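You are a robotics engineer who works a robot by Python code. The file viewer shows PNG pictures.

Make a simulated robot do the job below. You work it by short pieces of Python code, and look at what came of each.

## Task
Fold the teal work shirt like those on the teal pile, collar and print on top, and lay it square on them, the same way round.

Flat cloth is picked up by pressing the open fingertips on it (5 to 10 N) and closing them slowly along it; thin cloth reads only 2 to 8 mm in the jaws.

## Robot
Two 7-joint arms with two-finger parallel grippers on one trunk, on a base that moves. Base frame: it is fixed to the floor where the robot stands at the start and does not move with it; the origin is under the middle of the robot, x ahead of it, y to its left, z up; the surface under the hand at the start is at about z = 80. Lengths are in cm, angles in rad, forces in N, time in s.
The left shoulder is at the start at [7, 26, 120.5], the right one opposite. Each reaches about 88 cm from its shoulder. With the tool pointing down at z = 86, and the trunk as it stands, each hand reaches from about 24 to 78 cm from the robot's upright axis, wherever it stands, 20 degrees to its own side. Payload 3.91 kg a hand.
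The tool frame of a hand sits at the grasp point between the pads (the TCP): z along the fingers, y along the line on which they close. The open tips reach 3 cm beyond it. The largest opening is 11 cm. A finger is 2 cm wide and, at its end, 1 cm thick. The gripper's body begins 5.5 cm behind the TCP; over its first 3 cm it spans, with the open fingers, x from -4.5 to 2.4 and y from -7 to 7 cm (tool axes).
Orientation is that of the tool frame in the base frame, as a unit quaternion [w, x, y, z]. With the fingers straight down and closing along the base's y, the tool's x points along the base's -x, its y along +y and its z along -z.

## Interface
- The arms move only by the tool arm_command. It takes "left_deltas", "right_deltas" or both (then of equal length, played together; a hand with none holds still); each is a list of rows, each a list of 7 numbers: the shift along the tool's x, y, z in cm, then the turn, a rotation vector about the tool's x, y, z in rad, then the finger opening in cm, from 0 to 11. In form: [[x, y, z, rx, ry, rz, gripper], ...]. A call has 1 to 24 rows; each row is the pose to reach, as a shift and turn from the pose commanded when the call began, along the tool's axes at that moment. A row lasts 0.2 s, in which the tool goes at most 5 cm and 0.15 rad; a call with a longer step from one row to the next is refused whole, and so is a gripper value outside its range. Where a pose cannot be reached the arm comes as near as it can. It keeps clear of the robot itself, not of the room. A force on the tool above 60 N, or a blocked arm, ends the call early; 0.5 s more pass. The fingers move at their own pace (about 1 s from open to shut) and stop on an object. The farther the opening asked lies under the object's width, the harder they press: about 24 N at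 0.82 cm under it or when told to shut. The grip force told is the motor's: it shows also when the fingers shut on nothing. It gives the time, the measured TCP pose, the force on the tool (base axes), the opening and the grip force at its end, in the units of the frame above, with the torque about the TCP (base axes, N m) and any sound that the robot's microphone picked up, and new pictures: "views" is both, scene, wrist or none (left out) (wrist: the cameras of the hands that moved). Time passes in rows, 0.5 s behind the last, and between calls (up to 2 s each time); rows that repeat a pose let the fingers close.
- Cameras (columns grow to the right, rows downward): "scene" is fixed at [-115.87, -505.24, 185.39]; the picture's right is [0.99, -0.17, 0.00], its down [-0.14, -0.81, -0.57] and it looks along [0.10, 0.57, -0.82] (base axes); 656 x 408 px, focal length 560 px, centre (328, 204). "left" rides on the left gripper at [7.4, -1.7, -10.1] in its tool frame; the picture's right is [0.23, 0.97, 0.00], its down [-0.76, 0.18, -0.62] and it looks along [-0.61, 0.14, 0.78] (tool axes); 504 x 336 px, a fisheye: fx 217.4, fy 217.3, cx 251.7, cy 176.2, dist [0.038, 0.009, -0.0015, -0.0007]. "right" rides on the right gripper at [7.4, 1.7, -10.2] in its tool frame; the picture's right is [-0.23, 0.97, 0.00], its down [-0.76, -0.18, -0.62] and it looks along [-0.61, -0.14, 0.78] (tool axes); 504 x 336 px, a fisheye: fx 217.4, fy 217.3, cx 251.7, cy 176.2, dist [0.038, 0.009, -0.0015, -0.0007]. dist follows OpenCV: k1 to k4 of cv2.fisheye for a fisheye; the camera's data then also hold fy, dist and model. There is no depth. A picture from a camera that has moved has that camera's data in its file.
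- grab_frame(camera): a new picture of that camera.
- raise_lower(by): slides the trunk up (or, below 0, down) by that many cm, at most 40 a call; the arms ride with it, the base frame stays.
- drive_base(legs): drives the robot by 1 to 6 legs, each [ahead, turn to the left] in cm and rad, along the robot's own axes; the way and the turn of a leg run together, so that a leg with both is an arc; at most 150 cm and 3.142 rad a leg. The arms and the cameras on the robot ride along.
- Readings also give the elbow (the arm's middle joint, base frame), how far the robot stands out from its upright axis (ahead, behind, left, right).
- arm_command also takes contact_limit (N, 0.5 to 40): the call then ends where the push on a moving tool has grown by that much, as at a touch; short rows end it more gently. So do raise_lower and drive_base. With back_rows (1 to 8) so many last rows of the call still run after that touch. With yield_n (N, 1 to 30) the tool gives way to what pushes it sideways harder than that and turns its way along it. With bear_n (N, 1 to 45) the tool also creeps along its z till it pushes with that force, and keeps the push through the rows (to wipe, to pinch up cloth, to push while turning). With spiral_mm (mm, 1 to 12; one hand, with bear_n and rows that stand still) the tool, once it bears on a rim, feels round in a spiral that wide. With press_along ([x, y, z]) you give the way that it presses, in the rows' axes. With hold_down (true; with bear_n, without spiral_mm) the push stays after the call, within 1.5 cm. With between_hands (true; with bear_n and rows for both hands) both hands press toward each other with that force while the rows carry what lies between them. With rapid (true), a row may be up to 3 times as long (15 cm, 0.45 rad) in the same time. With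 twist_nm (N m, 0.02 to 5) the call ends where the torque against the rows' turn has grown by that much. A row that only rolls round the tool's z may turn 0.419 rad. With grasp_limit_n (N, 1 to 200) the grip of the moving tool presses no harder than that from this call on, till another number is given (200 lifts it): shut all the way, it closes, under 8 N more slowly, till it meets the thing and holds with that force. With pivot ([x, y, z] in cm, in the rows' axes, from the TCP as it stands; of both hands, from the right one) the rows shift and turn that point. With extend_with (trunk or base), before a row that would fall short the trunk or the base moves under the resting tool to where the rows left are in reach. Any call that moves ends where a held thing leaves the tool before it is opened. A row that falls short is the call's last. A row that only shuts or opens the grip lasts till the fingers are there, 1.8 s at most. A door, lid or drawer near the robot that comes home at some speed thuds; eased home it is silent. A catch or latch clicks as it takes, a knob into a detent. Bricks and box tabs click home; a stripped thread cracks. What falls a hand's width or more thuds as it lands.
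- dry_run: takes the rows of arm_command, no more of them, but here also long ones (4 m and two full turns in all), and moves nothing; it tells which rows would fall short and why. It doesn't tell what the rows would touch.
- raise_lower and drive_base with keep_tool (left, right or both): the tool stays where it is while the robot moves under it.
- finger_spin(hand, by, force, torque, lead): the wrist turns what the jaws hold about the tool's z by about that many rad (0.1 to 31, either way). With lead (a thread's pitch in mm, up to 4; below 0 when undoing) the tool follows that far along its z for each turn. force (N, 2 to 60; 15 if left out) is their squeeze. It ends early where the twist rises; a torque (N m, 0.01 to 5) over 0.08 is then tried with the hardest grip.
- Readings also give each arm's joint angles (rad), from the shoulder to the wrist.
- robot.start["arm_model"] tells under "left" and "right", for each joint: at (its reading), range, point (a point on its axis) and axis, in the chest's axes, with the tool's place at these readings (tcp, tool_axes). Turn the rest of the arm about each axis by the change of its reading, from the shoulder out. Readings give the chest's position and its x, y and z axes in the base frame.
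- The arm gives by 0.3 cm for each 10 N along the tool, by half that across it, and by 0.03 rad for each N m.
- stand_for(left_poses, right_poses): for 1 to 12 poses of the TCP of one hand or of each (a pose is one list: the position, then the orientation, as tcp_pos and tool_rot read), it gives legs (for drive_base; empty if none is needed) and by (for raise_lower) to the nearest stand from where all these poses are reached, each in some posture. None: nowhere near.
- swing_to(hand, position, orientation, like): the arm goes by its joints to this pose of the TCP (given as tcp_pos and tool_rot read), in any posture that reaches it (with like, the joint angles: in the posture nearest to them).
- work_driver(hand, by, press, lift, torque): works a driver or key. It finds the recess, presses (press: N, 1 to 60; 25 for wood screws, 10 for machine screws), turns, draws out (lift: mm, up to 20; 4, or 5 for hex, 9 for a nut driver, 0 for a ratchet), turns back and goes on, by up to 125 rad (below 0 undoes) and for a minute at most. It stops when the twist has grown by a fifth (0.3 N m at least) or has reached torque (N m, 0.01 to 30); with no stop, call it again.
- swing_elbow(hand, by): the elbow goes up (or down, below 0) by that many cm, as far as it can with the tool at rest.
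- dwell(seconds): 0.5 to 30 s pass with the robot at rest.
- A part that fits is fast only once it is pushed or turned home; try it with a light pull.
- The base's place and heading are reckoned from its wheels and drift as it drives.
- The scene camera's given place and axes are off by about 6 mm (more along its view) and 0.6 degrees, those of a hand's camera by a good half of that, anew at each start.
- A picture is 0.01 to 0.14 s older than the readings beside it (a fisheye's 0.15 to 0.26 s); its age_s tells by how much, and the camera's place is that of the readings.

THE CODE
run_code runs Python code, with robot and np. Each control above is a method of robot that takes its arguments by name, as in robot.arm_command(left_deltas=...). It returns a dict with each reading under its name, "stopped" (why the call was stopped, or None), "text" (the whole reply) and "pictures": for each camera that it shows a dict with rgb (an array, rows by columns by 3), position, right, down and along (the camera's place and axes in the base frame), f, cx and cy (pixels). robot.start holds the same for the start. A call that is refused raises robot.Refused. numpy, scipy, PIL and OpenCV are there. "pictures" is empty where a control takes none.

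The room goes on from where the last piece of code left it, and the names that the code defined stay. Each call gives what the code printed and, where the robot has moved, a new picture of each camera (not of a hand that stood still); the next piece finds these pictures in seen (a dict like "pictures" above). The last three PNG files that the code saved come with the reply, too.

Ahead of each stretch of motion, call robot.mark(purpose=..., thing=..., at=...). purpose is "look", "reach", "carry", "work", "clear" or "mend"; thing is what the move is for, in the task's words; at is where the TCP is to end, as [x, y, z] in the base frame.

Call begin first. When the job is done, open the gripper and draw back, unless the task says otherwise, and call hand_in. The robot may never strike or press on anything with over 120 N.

Request:
begin()

```text
The code runs in /workdir/runs/start0.
time_s: 0.0
left_tcp_pos: [43.28, 46.22, 110.16]
left_tool_rot: [-0.001, -0.001, 1.0, 0.0]
left_ft_force: [0.0, 0.0, 0.0]
left_wrist_torque: [0.0, 0.0, 0.0]
left_width: 11.0
left_grip_force: 0.1
left_joint angles: [-0.447, 2.276, 0.414, 1.965, -1.176, 0.517, 2.375]
left_elbow: [20.6, 54.0, 142.2]
right_tcp_pos: [45.68, -0.1, 114.21]
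right_tool_rot: [0.0, 0.0, 1.0, 0.0]
right_ft_force: [0.0, 0.0, 0.0]
right_wrist_torque: [0.0, 0.0, 0.0]
right_width: 11.0
right_grip_force: 0.1
right_joint angles: [2.557, -0.122, -2.313, 1.772, -0.511, 0.806, -2.751]
right_elbow: [29.4, -19.2, 150.4]
trunk travel left (down, up): [-71.5, 22.5]
robot x, y, heading: [0.03, -0.16, -0.0]
stands out: [51.0, 28.0, 62.0, 32.0]
chest position: [0.02, 0.03, 120.44]
chest axes: [[1.0, 0.0, -0.0002], [0.0, 1.0, -0.0002], [0.0002, 0.0002, 1.0]]
at 0 s; pictures: scene, right, left
```

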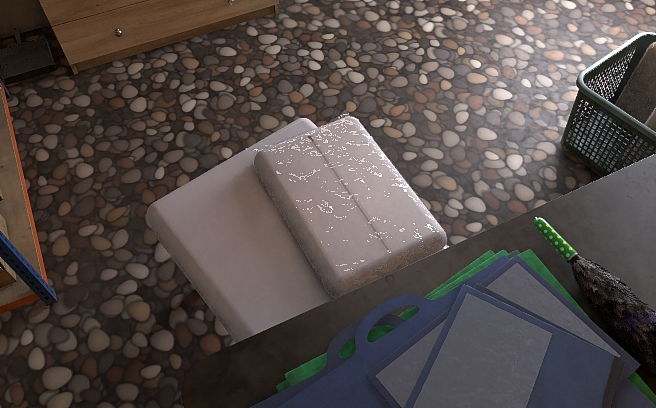

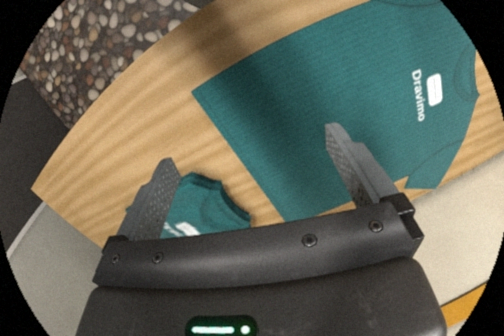

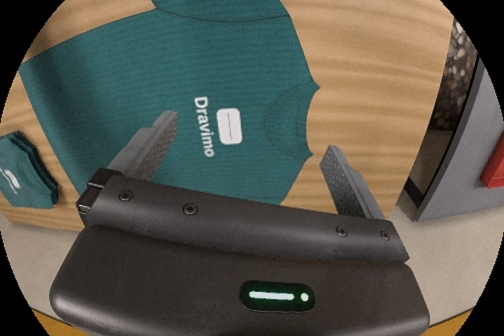

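```python
s=robot.start
for k,v in s.items():
    if k not in('pictures',): print(k, v)
for k,p in s['pictures'].items():
    print(k,{a:(b if a!='rgb' else b.shape) for a,b in p.items()})
from PIL import Image
for k in ['left','right']:
    Image.fromarray(s['pictures'][k]['rgb']).resize((1512,1008),Image.LANCZOS).save(f'{k}0.png')
import os; print(os.getcwd(), os.listdir('.'))
```

```text
stopped None
text time_s: 0.0
left_tcp_pos: [43.28, 46.22, 110.16]
left_tool_rot: [-0.001, -0.001, 1.0, 0.0]
left_ft_force: [0.0, 0.0, 0.0]
left_wrist_torque: [0.0, 0.0, 0.0]
left_width: 11.0
left_grip_force: 0.1
left_joint angles: [-0.447, 2.276, 0.414, 1.965, -1.176, 0.517, 2.375]
left_elbow: [20.6, 54.0, 142.2]
right_tcp_pos: [45.68, -0.1, 114.21]
right_tool_rot: [0.0, 0.0, 1.0, 0.0]
right_ft_force: [0.0, 0.0, 0.0]
right_wrist_torque: [0.0, 0.0, 0.0]
right_width: 11.0
right_grip_force: 0.1
right_joint angles: [2.557, -0.122, -2.313, 1.772, -0.511, 0.806, -2.751]
right_elbow: [29.4, -19.2, 150.4]
trunk travel left (down, up): [-71.5, 22.5]
robot x, y, heading: [0.03, -0.16, -0.0]
stands out: [51.0, 28.0, 62.0, 32.0]
chest position: [0.02, 0.03, 120.44]
chest axes: [[1.0, 0.0, -0.0002], [0.0, 1.0, -0.0002], [0.0002, 0.0002, 1.0]]
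time_s 0.0
left_tcp_pos [43.28, 46.22, 110.16]
left_tool_rot [-0.001, -0.001, 1.0, 0.0]
left_ft_force [0.0, 0.0, 0.0]
left_wrist_torque [0.0, 0.0, 0.0]
left_width 11.0
left_grip_force 0.1
left_joint angles [-0.447, 2.276, 0.414, 1.965, -1.176, 0.517, 2.375]
left_elbow [20.6, 54.0, 142.2]
right_tcp_pos [45.68, -0.1, 114.21]
right_tool_rot [0.0, 0.0, 1.0, 0.0]
right_ft_force [0.0, 0.0, 0.0]
right_wrist_torque [0.0, 0.0, 0.0]
right_width 11.0
right_grip_force 0.1
right_joint angles [2.557, -0.122, -2.313, 1.772, -0.511, 0.806, -2.751]
right_elbow [29.4, -19.2, 150.4]
trunk travel left (down, up) [-71.5, 22.5]
robot x, y, heading [0.03, -0.16, -0.0]
stands out [51.0, 28.0, 62.0, 32.0]
chest position [0.02, 0.03, 120.44]
chest axes [[1.0, 0.0, -0.0002], [0.0, 1.0, -0.0002], [0.0002, 0.0002, 1.0]]
arm_model {'left': {'at': [-0.44698, 2.27521, 0.41312, 1.96542, -1.176, 0.51627, 2.37627], 'range': [[-1.15192, 2.96706], [-0.40143, 2.56563], [-2.56563, 2.56563], [0.03491, 2.51327], [-1.46608, 1.46608], [-2.00713, 2.00713], [-3.00197, 3.00197]], 'point': [[6.98, 18.75, 0.01], [6.98, 25.99, 0.01], [10.16, 34.64, 6.65], [20.54, 54.01, 21.75], [40.51, 43.52, 15.5], [43.26, 46.17, 8.75], [43.26, 46.17, 3.25]], 'axis': [[0.0, -1.0, -0.0002], [0.9018, 0.0001, -0.4321], [-0.2798, -0.7619, -0.5842], [0.0605, 0.5932, -0.8027], [-0.6267, -0.6034, -0.4932], [-0.6939, 0.7201, 0.0007], [0.0008, -0.0001, 1.0]], 'slides': [False, False, False, False, False, False, False], 'tcp': [43.25, 46.18, -10.25], 'tool_axes': [[-1.0, -0.0014, 0.0008], [-0.0014, 1.0, 0.0001], [-0.0008, 0.0001, -1.0]]}, 'right': {'at': [2.55603, -0.12182, -2.31326, 1.77081, -0.51138, 0.80687, -2.75029], 'range': [[-1.15192, 2.96706], [-0.40143, 2.56563], [-2.56563, 2.56563], [0.03491, 2.51327], [-1.46608, 1.46608], [-2.00713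, 2.00713], [-3.00197, 3.00197]], 'point': [[6.98, -18.8, 0.0], [6.98, -26.04, 0.0], [13.21, -24.66, 9.39], [29.33, -19.18, 29.92], [40.48, -2.29, 18.15], [45.65, -0.15, 12.79], [45.65, -0.15, 7.29]], 'axis': [[0.0, -1.0, -0.0002], [0.8335, 0.0001, -0.5525], [0.5484, 0.1213, 0.8273], [-0.6595, 0.6711, 0.3387], [0.6396, 0.2642, 0.7219], [-0.3818, 0.9242, 0.0001], [-0.0004, -0.0001, -1.0]], 'slides': [False, False, False, False, False, False, False], 'tcp': [45.64, -0.15, -6.21], 'tool_axes': [[-1.0, -0.0005, 0.0004], [-0.0005, 1.0, -0.0001], [-0.0004, -0.0001, -1.0]]}}
scene {'position': array([-115.87, -505.24,  185.39]), 'right': array([ 0.9854, -0.17  ,  0.    ]), 'down': array([-0.1392, -0.8069, -0.574 ]), 'along': array([ 0.0976,  0.5657, -0.8188]), 'f': 560.5, 'cx': 328.0, 'cy': 204.0, 'age_s': 0.037, 'rgb': (408, 656, 3)}
right {'position': array([ 38.3 ,   1.6 , 124.29]), 'right': array([ 2.276e-01,  9.737e-01, -6.000e-04]), 'down': array([ 0.7617, -0.1776,  0.623 ]), 'along': array([ 0.6066, -0.1422, -0.7821]), 'f': 217.4, 'cx': 251.7, 'cy': 176.2, 'fy': 217.3, 'dist': array([ 0.038 ,  0.009 , -0.0015, -0.0007]), 'model': 'fisheye', 'age_s': 0.231, 'rgb': (336, 504, 3)}
left {'position': array([ 35.8 ,  44.49, 120.29]), 'right': array([-2.278e-01,  9.737e-01, -2.000e-04]), 'down': array([0.7619, 0.1784, 0.6227]), 'along': array([ 0.6063,  0.1416, -0.7825]), 'f': 217.4, 'cx': 251.7, 'cy': 176.2, 'fy': 217.3, 'dist': array([ 0.038 ,  0.009 , -0.0015, -0.0007]), 'model': 'fisheye', 'age_s': 0.203, 'rgb': (336, 504, 3)}
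/workdir/runs/start0 ['now.json', '.link', 'left0.png', '.new', '.mark', '.shown', 'right0.png', 'printed.txt', 'pics']
at 0 s; pictures: left0.png, right0.png
```

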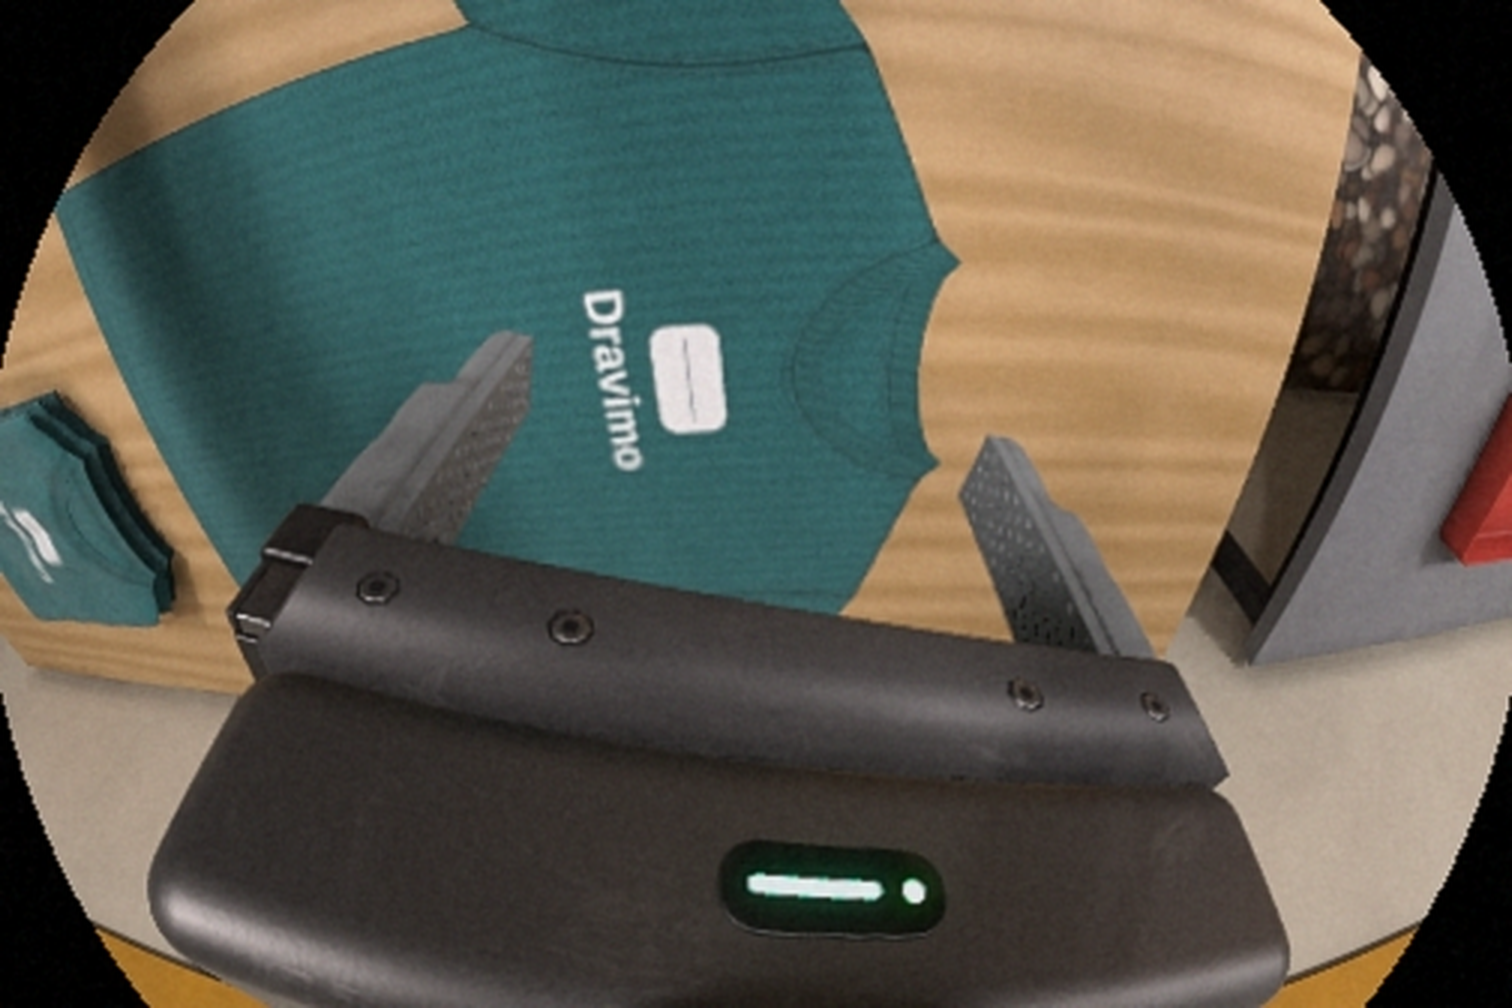

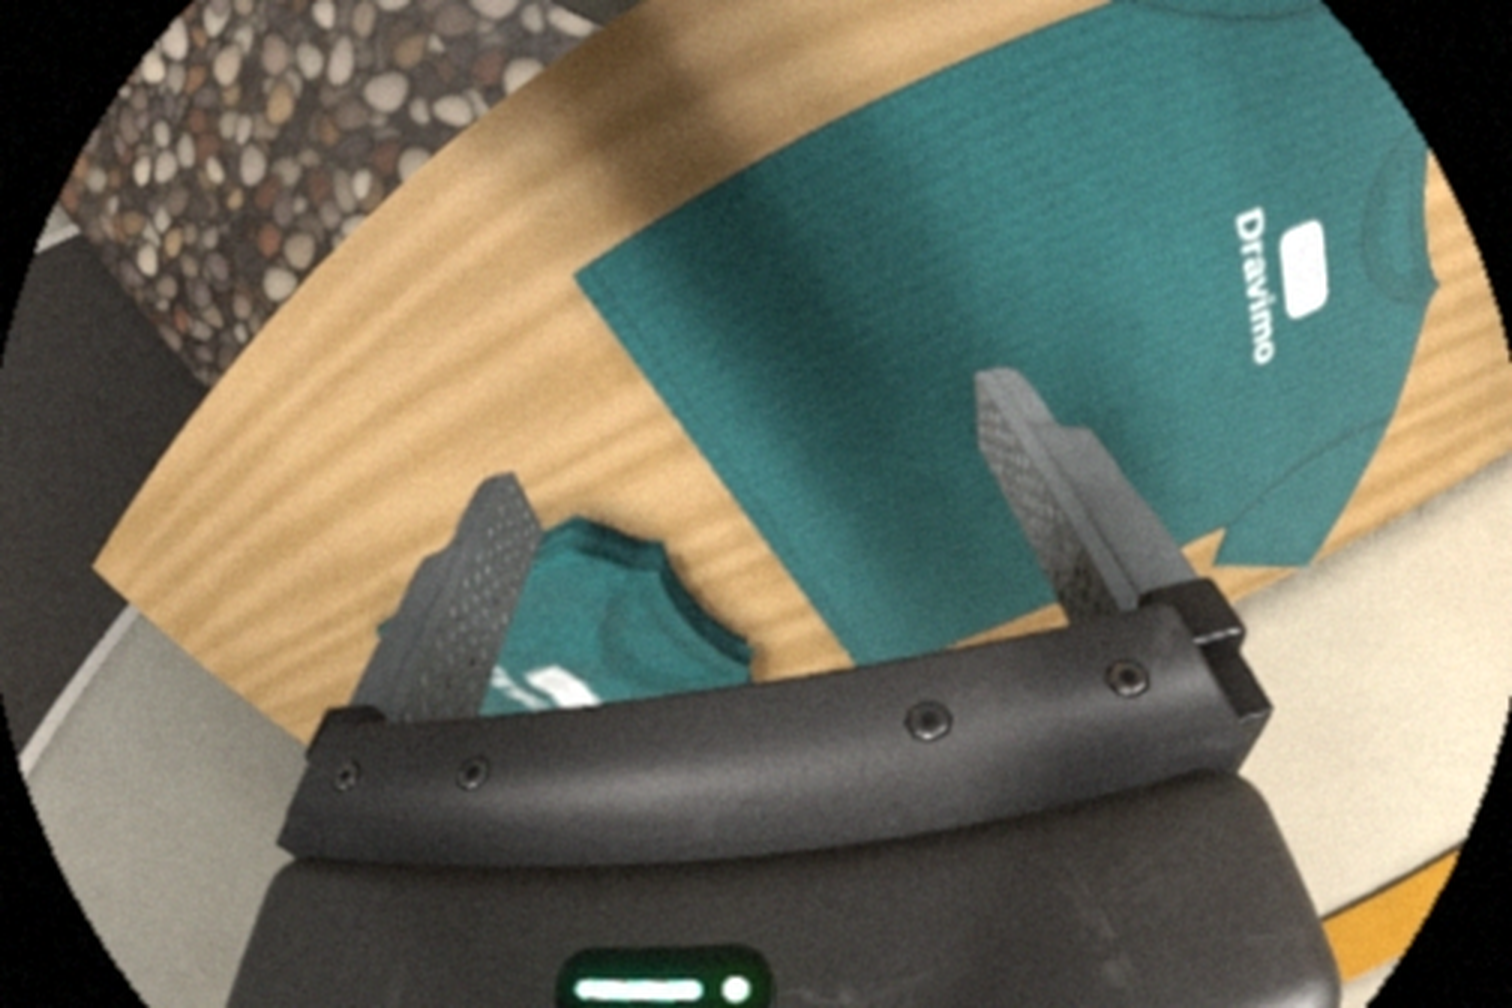

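```python
import cv2
from PIL import Image, ImageDraw
from scipy.spatial.transform import Rotation as Rot
def proj(p,P):
    P=np.asarray(P,float); d=P-np.array(p['position'])
    x=d@np.array(p['right']); y=d@np.array(p['down']); z=d@np.array(p['along'])
    r=np.hypot(x,y); th=np.arctan2(r,z); k=p['dist']
    td=th*(1+k[0]*th**2+k[1]*th**4+k[2]*th**6+k[3]*th**8)
    s_=td/np.maximum(r,1e-9)
    return np.stack([p['f']*x*s_+p['cx'],p['fy']*y*s_+p['cy']],-1),th
def ray(p,u,v):
    a=(u-p['cx'])/p['f']; b=(v-p['cy'])/p['fy']; td=np.hypot(a,b); k=p['dist']; th=td
    for _ in range(20):
        th=th-(th*(1+k[0]*th**2+k[1]*th**4+k[2]*th**6+k[3]*th**8)-td)/(1+3*k[0]*th**2+5*k[1]*th**4+7*k[2]*th**6+9*k[3]*th**8)
    s_=np.sin(th)/max(td,1e-9)
    d=a*s_*np.array(p['right'])+b*s_*np.array(p['down'])+np.cos(th)*np.array(p['along'])
    return d/np.linalg.norm(d)
def hit(p,u,v,z=80):
    d=ray(p,u,v); o=np.array(p['position']); return o+d*(z-o[2])/d[2]
def tri(obs):
    A=np.zeros((3,3));b=np.zeros(3)
    for p,u,v in obs:
        d=ray(p,u,v);M=np.eye(3)-np.outer(d,d);A+=M;b+=M@np.array(p['position'])
    X=np.linalg.solve(A,b)
    return X,[np.round(proj(p,X)[0]-[u,v],1) for p,u,v in obs]
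def ortho(p,z=80,xr=(10,110),yr=(-70,90),sc=8,grid=10,name=None):
    # up = +x, left = +y
    H=int((xr[1]-xr[0])*sc);W=int((yr[1]-yr[0])*sc)
    xs=xr[1]-(np.arange(H)+.5)/sc; ys=yr[1]-(np.arange(W)+.5)/sc
    X,Y=np.meshgrid(xs,ys,indexing='ij')
    uv,th=proj(p,np.stack([X,Y,np.full_like(X,z)],-1))
    im=cv2.remap(p['rgb'],uv[...,0].astype('f4'),uv[...,1].astype('f4'),cv2.INTER_CUBIC)
    im[th>1.3]=0
    I=Image.fromarray(im)
    if grid:
        D=ImageDraw.Draw(I,'RGBA')
        for x in np.arange(np.ceil(xr[0]/grid)*grid,xr[1],grid):
            r=(xr[1]-x)*sc;D.line([(0,r),(W,r)],fill=(255,255,0,70));D.text((2,r-11),f'x{x:.0f}',fill=(255,0,0,255))
        for y in np.arange(np.ceil(yr[0]/grid)*grid,yr[1],grid):
            c=(yr[1]-y)*sc;D.line([(c,0),(c,H)],fill=(255,255,0,70));D.text((c+2,2),f'y{y:.0f}',fill=(255,0,0,255))
    if name:I.save(name)
    return I
L0=s['pictures']['left'];R0=s['pictures']['right']
ortho(L0,name='oL.png');ortho(R0,name='oR.png')
for nm,l,r in [('D',(590,293),(1240,211)),('collar far',(938,463),(1438,287)),('hem near',(55,203),(575,274)),('pile neck far',(152,563),(750,648))]:
    print(nm,tri([(L0,l[0]/3-.33,l[1]/3-.33),(R0,r[0]/3-.33,r[1]/3-.33)]))
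```

```text
D (array([51.16958303, 36.78255059, 78.89383433]), [array([-0.1,  1. ]), array([-0.2, -0.8])])
collar far (array([59.10808693, 64.50234225, 78.34516328]), [array([-0.3,  1.8]), array([-0.3, -1.4])])
hem near (array([ 47.7112683 , -14.22794561,  78.08369386]), [array([0.1, 0.9]), array([-0.4, -1. ])])
pile neck far (array([84.30165603, -9.84524756, 82.63223036]), [array([-0.1,  0.9]), array([-0.2, -0.9])])
at 0 s; pictures: oL.png, oR.png
```

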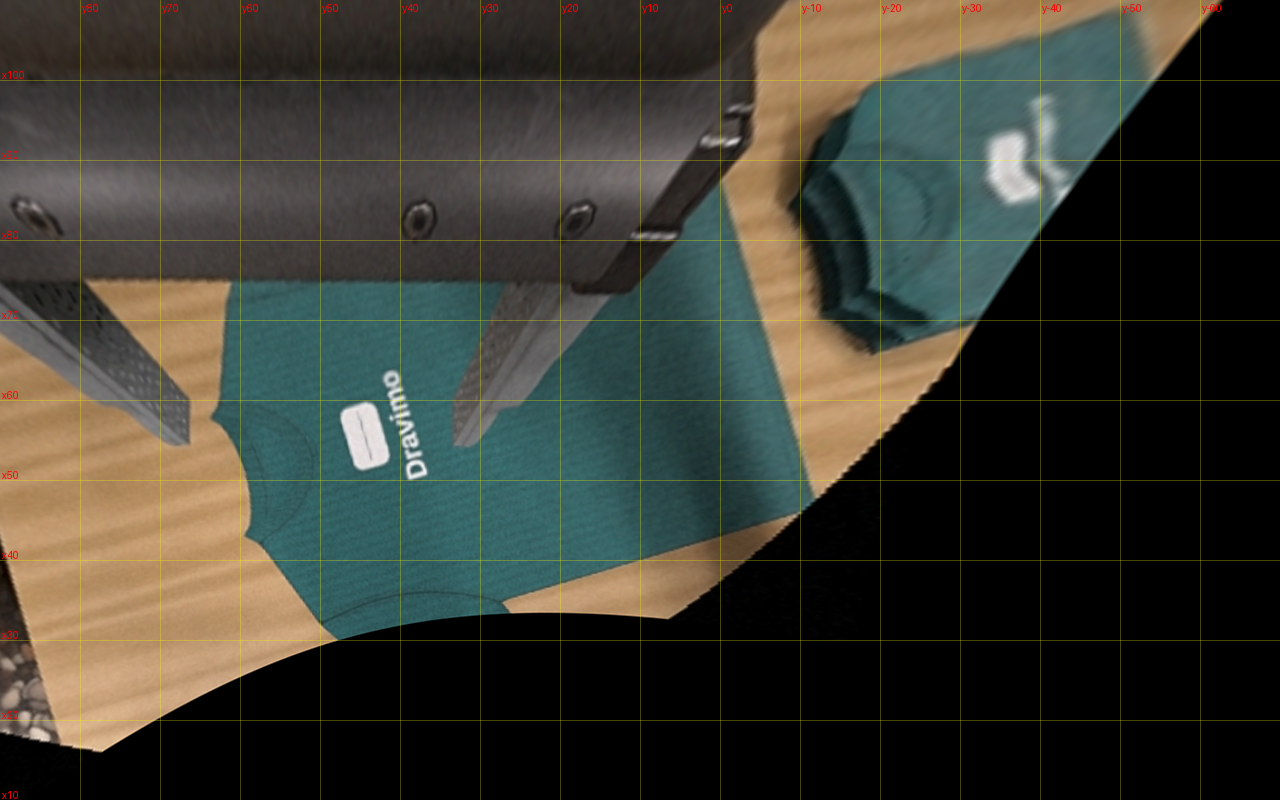

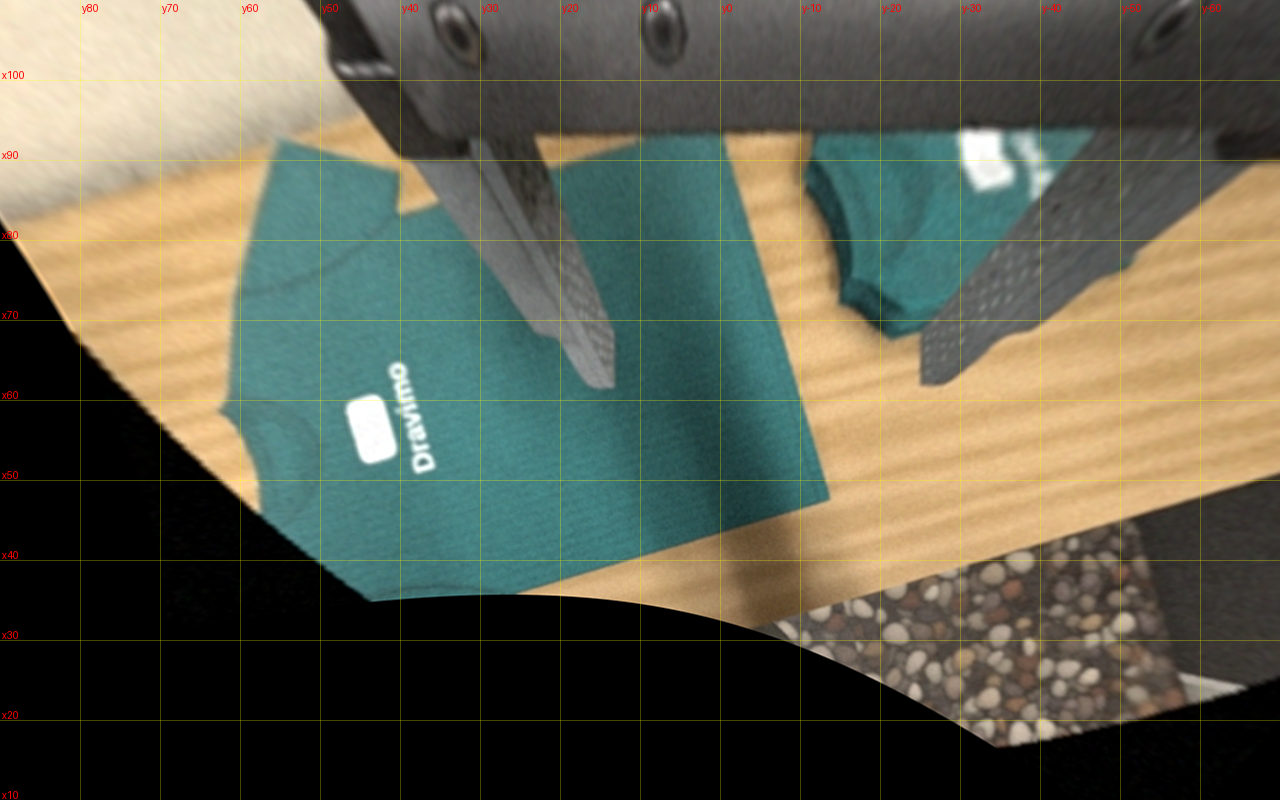

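```python
def crop(p,box,k,name):
    I=Image.fromarray(p['rgb']).crop(box).resize(((box[2]-box[0])*k,(box[3]-box[1])*k),Image.BICUBIC)
    D=ImageDraw.Draw(I,'RGBA')
    for u in range(int(np.ceil(box[0]/10)*10),box[2],10):
        c=(u-box[0]+.5)*k;D.line([(c,0),(c,8)],fill=(255,0,0,255));D.text((c+2,8),str(u),fill=(255,0,0,255))
    for v in range(int(np.ceil(box[1]/10)*10),box[3],10):
        c=(v-box[1]+.5)*k;D.line([(0,c),(8,c)],fill=(255,0,0,255));D.text((10,c-5),str(v),fill=(255,0,0,255))
    I.save(name)
crop(L0,(0,120,90,235),9,'cL.png');crop(R0,(110,160,270,250),9,'cR.png')
for z in (78.5,80):
    print('z',z)
    for nm,p,uv in [('tab near right corner',R0,(94,567)),('near edge',R0,(636,0)),('near edge2',R0,(360,225)),('right edge',R0,(305,745)),('far edge',R0,(1510,452)),('far edge',R0,(1245,605)),('left edge',L0,(1362,45)),('left edge',L0,(1168,655)),('far right corner',L0,(27,666)),('far edge',L0,(238,695)),
      ('hem near',R0,(575,274)),('hem',R0,(855,665)),('far side',R0,(945,648)),('far armpit',R0,(1224,528)),('far cuff lo',R0,(1216,563)),('far cuff hi',R0,(1308,566)),('near armpit',L0,(468,24)),('neck near',L0,(961,262)),('neck far',L0,(938,463)),('shoulder near',L0,(868,44))]:
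        print(nm,np.round(hit(p,uv[0]/3-.33,uv[1]/3-.33,z),1))
```

```text
z 78.5
tab near right corner [ 59.3 -98.4  78.5]
near edge [31.  -4.4 78.5]
near edge2 [ 38.6 -29.   78.5]
right edge [100.3 -87.   78.5]
far edge [83.6 92.4 78.5]
far edge [98.8 48.6 78.5]
left edge [15.9 83.7 78.5]
left edge [ 75.3 102.   78.5]
far right corner [130.6 -72.5  78.5]
far edge [113.1 -11.2  78.5]
hem near [ 47.9 -14.1  78.5]
hem [94.9 -0.5 78.5]
far side [94.6  9.6 78.5]
far armpit [84.8 41.5 78.5]
far cuff lo [90.  41.8 78.5]
far cuff hi [94.5 57.1 78.5]
near armpit [34.7 26.6 78.5]
neck near [43.2 60.  78.5]
neck far [58.5 64.3 78.5]
shoulder near [31.8 50.2 78.5]
z 80
tab near right corner [ 58.6 -95.1  80. ]
near edge [31.2 -4.2 80. ]
near edge2 [ 38.6 -28.   80. ]
right edge [ 98.3 -84.1  80. ]
far edge [82.1 89.4 80. ]
far edge [96.8 47.  80. ]
left edge [16.6 82.3 80. ]
left edge [73.9 99.9 80. ]
far right corner [127.2 -68.3  80. ]
far edge [110.4  -9.2  80. ]
hem near [ 47.6 -13.6  80. ]
hem [93.  -0.4 80. ]
far side [92.8  9.4 80. ]
far armpit [83.3 40.2 80. ]
far cuff lo [88.3 40.5 80. ]
far cuff hi [92.6 55.3 80. ]
near armpit [34.7 27.3 80. ]
neck near [43.  59.5 80. ]
neck far [57.7 63.6 80. ]
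shoulder near [32. 50. 80.]
at 0 s; pictures: cL.png, cR.png
```

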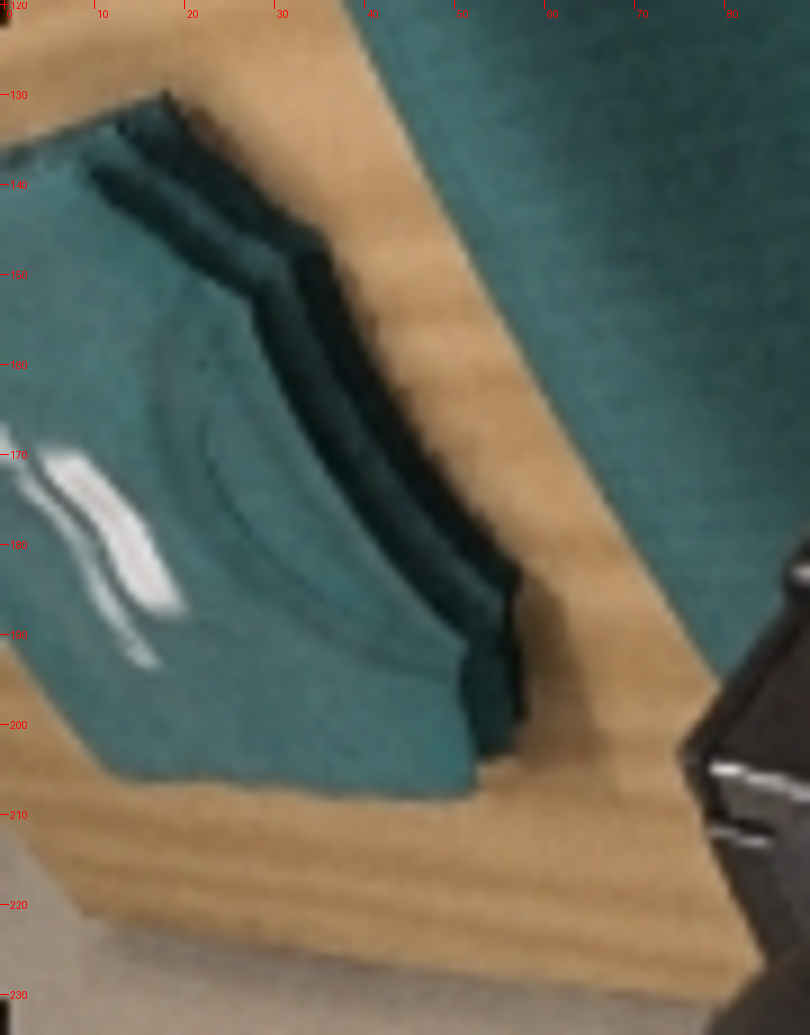

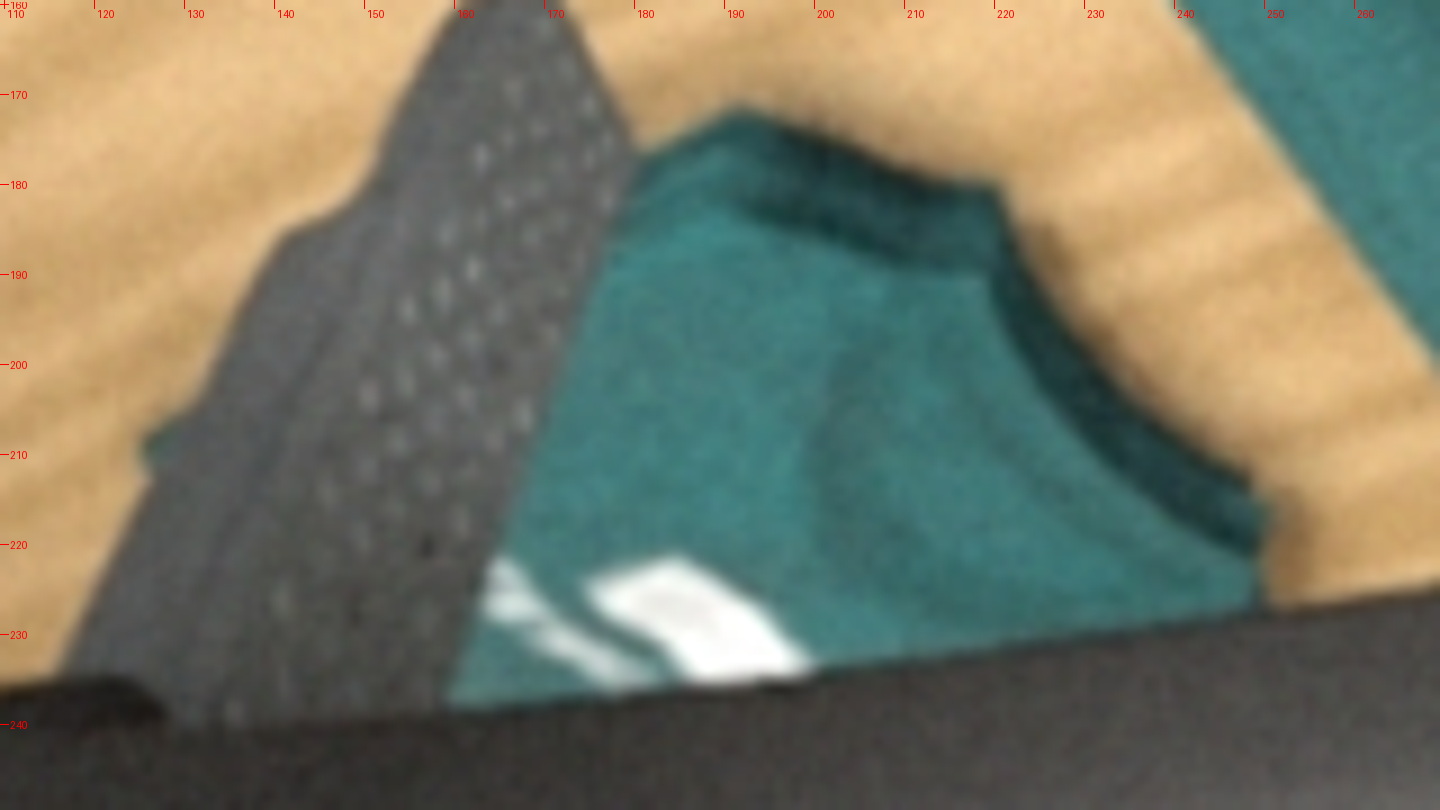

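```python
A=np.radians(16.3)
U=np.array([np.cos(A),np.sin(A),0]);V=np.array([-np.sin(A),np.cos(A),0]);Z=np.array([0,0,1.])
def T(P): P=np.asarray(P); return np.round([P@U,P@V,P[2]],1)
def B(u,v,z): return u*U+v*V+z*Z
for nm,l,r in [('top neck near',(27.5,152.5),(219.5,190.5)),('top neck far',(51.5,190.5),(249,221.5)),('top sh near',(9.5,138),(190,182.5)),('bot sh near',(18,130),(192,171.5)),('bot neck near',(35.5,146.5),(220.3,180.3)),('bot neck far',(57,183),(248.5,212)),('logo',(8,169.5),(184.5,221.5))]:
    X,e=tri([(L0,*l),(R0,*r)]);print(nm,T(X),e)
for z in (82,83,84):
  print(z,[ (nm,T(hit(p,*uv,z))) for nm,p,uv in [('top sh far',L0,(52.5,208)),('top bottom far',L0,(12.5,206)),('bottom edge',L0,(0,191))]])
for z in (79,80,81,83):print('near bottom',T(hit(R0,125,209,z)))
for z in (79,80):
    print('z',z)
    for nm,p,uv in [('tab near right corner',R0,(94,567)),('near edge',R0,(636,0)),('far edge',R0,(1245,605)),('left edge',L0,(1362,45)),('left edge',L0,(1168,655)),
      ('hem near',R0,(575,274)),('hem',R0,(855,665)),('far side',R0,(945,648)),('far armpit',R0,(1224,528)),('far cuff lo',R0,(1216,563)),('far cuff hi',R0,(1308,566)),('near armpit',L0,(468,24)),('neck near',L0,(961,262)),('neck far',L0,(938,463)),('shoulder near',L0,(868,44)),('far sh',L0,(841,612))]:
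        print(nm,T(hit(p,uv[0]/3-.33,uv[1]/3-.33,z)))
def quat(R): q=Rot.from_matrix(R).as_quat(); return [float(q[3]),float(q[0]),float(q[1]),float(q[2])]
def mat(q): return Rot.from_quat([q[1],q[2],q[3],q[0]]).as_matrix()
R_down=np.array([[-1,0,0],[0,1,0],[0,0,-1.]])
def ori(yaw=0,lean_u=0,lean_v=0):
    # yaw about z from the table-square pose; then fingers lean toward +u / +v (deg)
    return Rot.from_rotvec(U*np.radians(lean_v)).as_matrix()@Rot.from_rotvec(-V*np.radians(lean_u)).as_matrix()@Rot.from_rotvec(Z*(A+np.radians(yaw))).as_matrix()@R_down
def pose(u,v,z,*a): return [float(x) for x in B(u,v,z)]+quat(ori(*a))
for uu in (70,76,80,85,90,95):
    try:
        r=robot.stand_for(left_poses=[pose(uu,40,83,-90)],right_poses=[pose(uu,-24,83,90)]);print(uu,r.get('text'))
    except Exception as e: print(uu,e)
```

```text
top neck near [ 65.4 -35.   82.4] [array([-0.3,  2.6]), array([-0.7, -2.9])]
top neck far [ 80.1 -34.6  82.4] [array([-0.3,  1.9]), array([-0.4, -2. ])]
top sh near [ 59.2 -39.9  82.8] [array([-0.2,  2.4]), array([-0.7, -2.7])]
bot sh near [ 58.9 -40.1  78.5] [array([-0.2,  2.2]), array([-0.7, -2.5])]
bot neck near [ 65.5 -35.3  78.3] [array([-0.1,  1.6]), array([-0.5, -1.8])]
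bot neck far [ 79.9 -34.6  78.8] [array([-0.2,  1.7]), array([-0.4, -1.8])]
logo [ 69.1 -50.   84.4] [array([-0.3,  2.3]), array([-0.5, -2.6])]
82 [('top sh far', array([ 88. , -41.4,  82. ])), ('top bottom far', array([ 88.1, -73.6,  82. ])), ('bottom edge', array([ 79.4, -74.9,  82. ]))]
83 [('top sh far', array([ 86.9, -39.5,  83. ])), ('top bottom far', array([ 87.1, -70.9,  83. ])), ('bottom edge', array([ 78.6, -72.1,  83. ]))]
84 [('top sh far', array([ 85.8, -37.6,  84. ])), ('top bottom far', array([ 86. , -68.1,  84. ])), ('bottom edge', array([ 77.7, -69.2,  84. ]))]
near bottom [ 59.7 -72.2  79. ]
near bottom [ 59.2 -70.8  80. ]
near bottom [ 58.7 -69.4  81. ]
near bottom [ 57.7 -66.6  83. ]
z 79
tab near right corner [  29.4 -109.9   79. ]
near edge [ 28.6 -12.9  79. ]
far edge [107.7  18.6  79. ]
left edge [38.8 75.4 79. ]
left edge [100.2  76.2  79. ]
hem near [ 41.9 -26.8  79. ]
hem [ 90.3 -26.9  79. ]
far side [ 92.9 -17.2  79. ]
far armpit [92.5 15.7 79. ]
far cuff lo [97.4 14.6 79. ]
far cuff hi [105.9  27.9  79. ]
near armpit [40.9 16.  79. ]
neck near [58.2 45.3 79. ]
neck far [73.9 45.1 79. ]
shoulder near [44.6 39.2 79. ]
far sh [89.6 38.  79. ]
z 80
tab near right corner [  29.6 -107.7   80. ]
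near edge [ 28.8 -12.8  80. ]
far edge [106.1  18.   80. ]
left edge [39.  74.4 80. ]
left edge [98.9 75.2 80. ]
hem near [ 41.8 -26.4  80. ]
hem [ 89.2 -26.5  80. ]
far side [ 91.7 -17.1  80. ]
far armpit [91.2 15.2 80. ]
far cuff lo [96.1 14.  80. ]
far cuff hi [104.4  27.   80. ]
near armpit [41.  16.4 80. ]
neck near [57.9 45.  80. ]
neck far [73.2 44.8 80. ]
shoulder near [44.7 39.  80. ]
far sh [88.6 37.9 80. ]
70 legs: [[0.0, 0.464], [16.77, 0.0], [0.0, -0.464]]
by: -10.0
76 legs: [[0.0, 0.588], [27.04, 0.0], [0.0, -0.588]]
by: 0.0
80 legs: [[0.0, 0.321], [23.72, 0.0], [0.0, -0.059]]
by: 0.0
85 legs: [[0.0, 0.244], [30.92, 0.0], [0.0, 0.017]]
by: 0.0
90 legs: [[0.0, 0.244], [30.92, 0.0], [0.0, 0.017]]
by: -10.0
95 legs: [[0.0, 0.244], [30.92, 0.0], [0.0, 0.017]]
by: -20.0
at 0 s; pictures: scene
```

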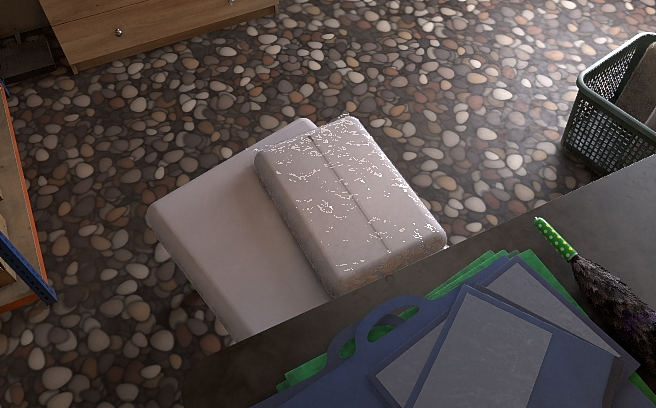

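```python
AM=s['arm_model']
def fk(side,q):
    m=AM[side];R=np.eye(3);t=np.zeros(3);pts=[]
    for i in range(7):
        p=np.array(m['point'][i]);a=np.array(m['axis'][i]);a=a/np.linalg.norm(a)
        pts.append(R@p+t)
        Ri=Rot.from_rotvec(a*(q[i]-m['at'][i])).as_matrix()
        t=R@(p-Ri@p)+t;R=R@Ri
    return R@np.array(m['tcp'])+t,R@np.array(m['tool_axes']).T,pts
last=s
def cur(side,r=None):
    r=r or last
    return np.array(r[side+'_tcp_pos'],float),mat(r[side+'_tool_rot'])
def rows_from(P0,R0_,path):
    return [[float(x) for x in list(R0_.T@(P-P0))+list(Rot.from_matrix(R0_.T@R).as_rotvec())+[g]] for P,R,g in path]
for side,v in (('left',39),('right',-24.5)):
  for yaw in (90,-90):
    P,R=cur(side)
    path=[(B(52,v,105),ori(yaw),6),(B(52,v,82),ori(yaw),6),(B(63,v,107),ori(yaw),0),(B(36,v,83),ori(yaw,35),0)]
    r=robot.dry_run(**{side+'_deltas':rows_from(P,R,path)})
    print(side,yaw,r['text'])
```

```text
left 90 left hand would fall short: row 1, 2, 3, 4 (row 1: joint 5, 7 at its end (1 is at the shoulder); short by 5.4 cm and 1.134 rad; another posture of the arm reaches the last pose; with extend_with the robot looks for a place from which the rows are in reach)
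left -90 every row is in reach
right 90 right hand would fall short: row 1, 2, 3, 4 (row 1: joint 3, 7 at its end (1 is at the shoulder); short by 13.9 cm and 1.518 rad; another posture of the arm reaches the last pose; with extend_with the robot looks for a place from which the rows are in reach)
right -90 every row is in reach
at 0 s; pictures: scene
```

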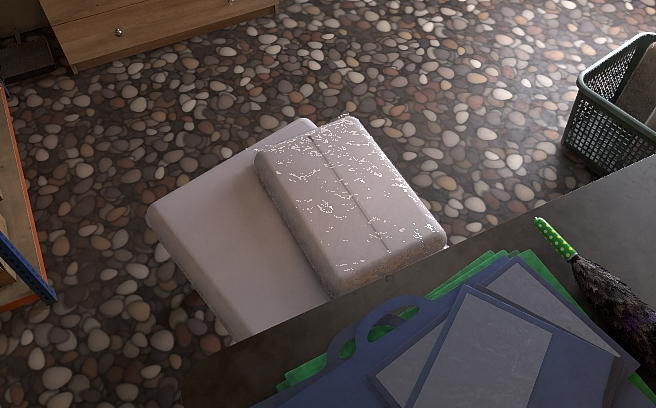

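```python
from scipy.optimize import least_squares
def ik(side,P,R,q0,w=0.02):
    m=AM[side];lo,hi=np.array(m['range']).T
    def f(q):
        p,r,_=fk(side,q)
        return np.r_[(p-P),30*Rot.from_matrix(r@R.T).as_rotvec(),w*(q-q0)]
    x=least_squares(f,np.clip(q0,lo+1e-3,hi-1e-3),bounds=(lo,hi),max_nfev=80)
    return x.x,np.linalg.norm(x.fun[:6]),np.min(np.minimum(x.x-lo,hi-x.x))
def chest(P,R,bu=0,bv=0,head=0,cz=120.44):
    Rb=Rot.from_rotvec(Z*(A+head)).as_matrix()
    return Rb.T@(P-B(bu,bv,cz)),Rb.T@R
rng=np.random.default_rng(0)
for side,v,yaw in (('right',-24.5,90),('right',-24.5,-90),('left',39,-90)):
    lo,hi=np.array(AM[side]['range']).T
    P,R=chest(B(52,v,82),ori(yaw))
    print(side,yaw)
    out=[]
    for i in range(25):
        q,e,mg=ik(side,P,R,rng.uniform(lo,hi))
        if e<.1: out.append((round(mg,2),np.round(q,2).tolist(),np.round(fk(side,q)[2][3],0).tolist()))
    for o in sorted(out,reverse=True)[:10]:print('  ',o)
```

```text
right 90
   (np.float64(0.19), [1.45, 0.56, -1.81, 1.64, -1.28, -0.12, 1.08], [40.0, -43.0, -5.0])
   (np.float64(0.0), [1.82, 0.33, -2.57, 1.73, -0.64, 0.11, 1.33], [43.0, -37.0, 6.0])
   (np.float64(0.0), [1.82, -0.4, 2.57, 1.73, 0.66, 0.11, 1.89], [42.0, -13.0, 6.0])
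   (np.float64(0.0), [1.82, -0.4, 2.57, 1.73, 0.66, 0.11, 1.89], [42.0, -13.0, 6.0])
   (np.float64(0.0), [1.82, -0.4, 2.57, 1.73, 0.66, 0.11, 1.89], [42.0, -13.0, 6.0])
   (np.float64(0.0), [1.82, -0.4, 2.57, 1.73, 0.66, 0.11, 1.89], [42.0, -13.0, 6.0])
   (np.float64(0.0), [1.3, 0.57, -1.54, 1.61, -1.47, -0.23, 1.02], [39.0, -44.0, -9.0])
   (np.float64(0.0), [1.3, 0.57, -1.54, 1.61, -1.47, -0.23, 1.02], [39.0, -44.0, -9.0])
right -90
   (np.float64(0.38), [1.65, 0.48, -2.19, 1.69, -0.99, 0.01, -1.95], [42.0, -41.0, 1.0])
   (np.float64(0.01), [1.31, 0.57, -1.55, 1.61, -1.45, -0.22, -2.12], [39.0, -44.0, -9.0])
   (np.float64(0.0), [1.82, -0.4, 2.57, 1.73, 0.66, 0.11, -1.26], [42.0, -13.0, 6.0])
   (np.float64(0.0), [1.82, -0.4, 2.57, 1.73, 0.66, 0.11, -1.26], [42.0, -13.0, 6.0])
   (np.float64(0.0), [1.82, -0.4, 2.56, 1.73, 0.66, 0.11, -1.26], [42.0, -13.0, 6.0])
left -90
   (np.float64(0.42), [1.62, 0.79, -2.12, 1.6, -1.05, 0.02, 0.8], [35.0, 51.0, -0.0])
   (np.float64(0.34), [1.67, 0.77, -2.23, 1.61, -0.98, 0.05, 0.83], [36.0, 51.0, 1.0])
   (np.float64(0.26), [1.71, 0.75, -2.31, 1.62, -0.93, 0.07, 0.86], [36.0, 50.0, 2.0])
   (np.float64(0.24), [1.47, 0.83, -1.84, 1.57, -1.22, -0.07, 0.73], [34.0, 52.0, -4.0])
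   (np.float64(0.2), [1.65, -0.21, 2.18, 1.61, 0.98, 0.05, 1.74], [45.0, 21.0, 1.0])
   (np.float64(0.17), [1.6, -0.23, 2.09, 1.6, 1.06, 0.02, 1.78], [44.0, 20.0, -0.0])
   (np.float64(0.15), [1.56, -0.25, 2.01, 1.58, 1.13, -0.02, 1.81], [44.0, 19.0, -2.0])
   (np.float64(0.01), [1.34, -0.3, 1.6, 1.51, 1.46, -0.22, 1.94], [43.0, 18.0, -9.0])
   (np.float64(0.0), [1.82, -0.04, 2.57, 1.66, 0.57, 0.18, 1.56], [44.0, 26.0, 7.0])
   (np.float64(0.0), [1.82, -0.04, 2.57, 1.66, 0.57, 0.18, 1.56], [44.0, 26.0, 7.0])
at 0 s; pictures: none, as the robot has not moved
```

```python
from scipy.spatial.transform import Slerp
def ease(t,a=0.25):
    # trapezoid speed profile
    vm=1/(1-a)
    if t<a: return vm*t*t/(2*a)
    if t>1-a: return 1-vm*(1-t)**2/(2*a)
    return vm*(t-a/2)
def line(P0,R0_,g0,P1,R1,g1,n,e=True):
    sl=Slerp([0,1],Rot.from_matrix([R0_,R1]));o=[]
    for i in range(1,n+1):
        t=min(1,max(0,ease(i/n))) if e else i/n
        o.append((P0+(P1-P0)*t,sl(t).as_matrix(),g0+(g1-g0)*t))
    return o
def brief(r):
    print('t',r.get('time_s'),'stopped',r.get('stopped'))
    for sd in('left','right'):
        if sd+'_tcp_pos' in r:
            F=np.array(r[sd+'_ft_force'])
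            print(sd,'uvz',np.round([np.array(r[sd+'_tcp_pos'])@U,np.array(r[sd+'_tcp_pos'])@V,r[sd+'_tcp_pos'][2]],2),'F',T(F),'w',r[sd+'_width'],'grip',r[sd+'_grip_force'],'q',r[sd+'_joint angles'])
def go(paths,dry=False,show=True,**kw):
    global last
    args={sd+'_deltas':rows_from(*cur(sd),p) for sd,p in paths.items()}
    if dry: 
        r=robot.dry_run(**args);print(r['text']);return r
    r=robot.arm_command(**args,**kw);last={**last,**r}
    if show: brief(r)
    return r
paths={'left':line(*cur('left'),11,B(52.2,39,107),ori(-90),6,13),'right':line(*cur('right'),11,B(52.2,-24,109),ori(-90),6,13)}
go(paths,dry=True)
robot.mark(purpose='reach',thing='teal work shirt, near fold line at shoulder and hem',at=[float(x) for x in B(52.2,39,82)])
r=go(paths,views='wrist');print(r['text'])
L1=r['pictures']['left'];R1=r['pictures']['right']
for k,p in (('left',L1),('right',R1)):Image.fromarray(p['rgb']).resize((1512,1008),Image.LANCZOS).save(f'{k}1.png')
```

```text
every row is in reach
t 2.9 stopped None
left uvz [ 52.19  38.95 106.96] F [ 0.2 -0.2 -0.1] w 6.01 grip 0.1 q [-0.291, 2.166, 0.154, 2.002, -1.145, 0.433, 0.946]
right uvz [ 52.19 -23.99 108.97] F [-0.1  0.4  0.1] w 6.01 grip 0.0 q [2.217, 0.042, -2.253, 1.477, -0.977, 0.703, -2.005]
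time_s: 2.9
left_tcp_pos: [39.16, 52.03, 106.96]
left_tool_rot: [0.002, 0.6, 0.8, 0.001]
left_ft_force: [0.2, -0.1, -0.1]
left_wrist_torque: [0.01, 0.03, 0.0]
left_width: 6.01
left_grip_force: 0.1
left_joint angles: [-0.291, 2.166, 0.154, 2.002, -1.145, 0.433, 0.946]
left_elbow: [16.1, 57.1, 140.3]
right_tcp_pos: [56.83, -8.38, 108.97]
right_tool_rot: [-0.002, 0.599, 0.801, 0.0]
right_ft_force: [-0.2, 0.4, 0.1]
right_wrist_torque: [-0.05, -0.03, 0.0]
right_width: 6.01
right_grip_force: 0.0
right_joint angles: [2.217, 0.042, -2.253, 1.477, -0.977, 0.703, -2.005]
right_elbow: [38.4, -25.2, 141.8]
left joints allow a turn about the tool's z of: [4.014, -2.094]
right joints allow a turn about the tool's z of: [5.236, -1.222]
trunk travel left (down, up): [-71.5, 22.5]
robot x, y, heading: [0.03, -0.16, -0.0]
stands out: [63.0, 28.0, 65.0, 33.0]
chest position: [0.04, 0.02, 120.49]
chest axes: [[1.0, 0.0, -0.0003], [0.0, 1.0, -0.0002], [0.0003, 0.0002, 1.0]]
at 3 s; pictures: scene, right, left, left1.png, right1.png
```

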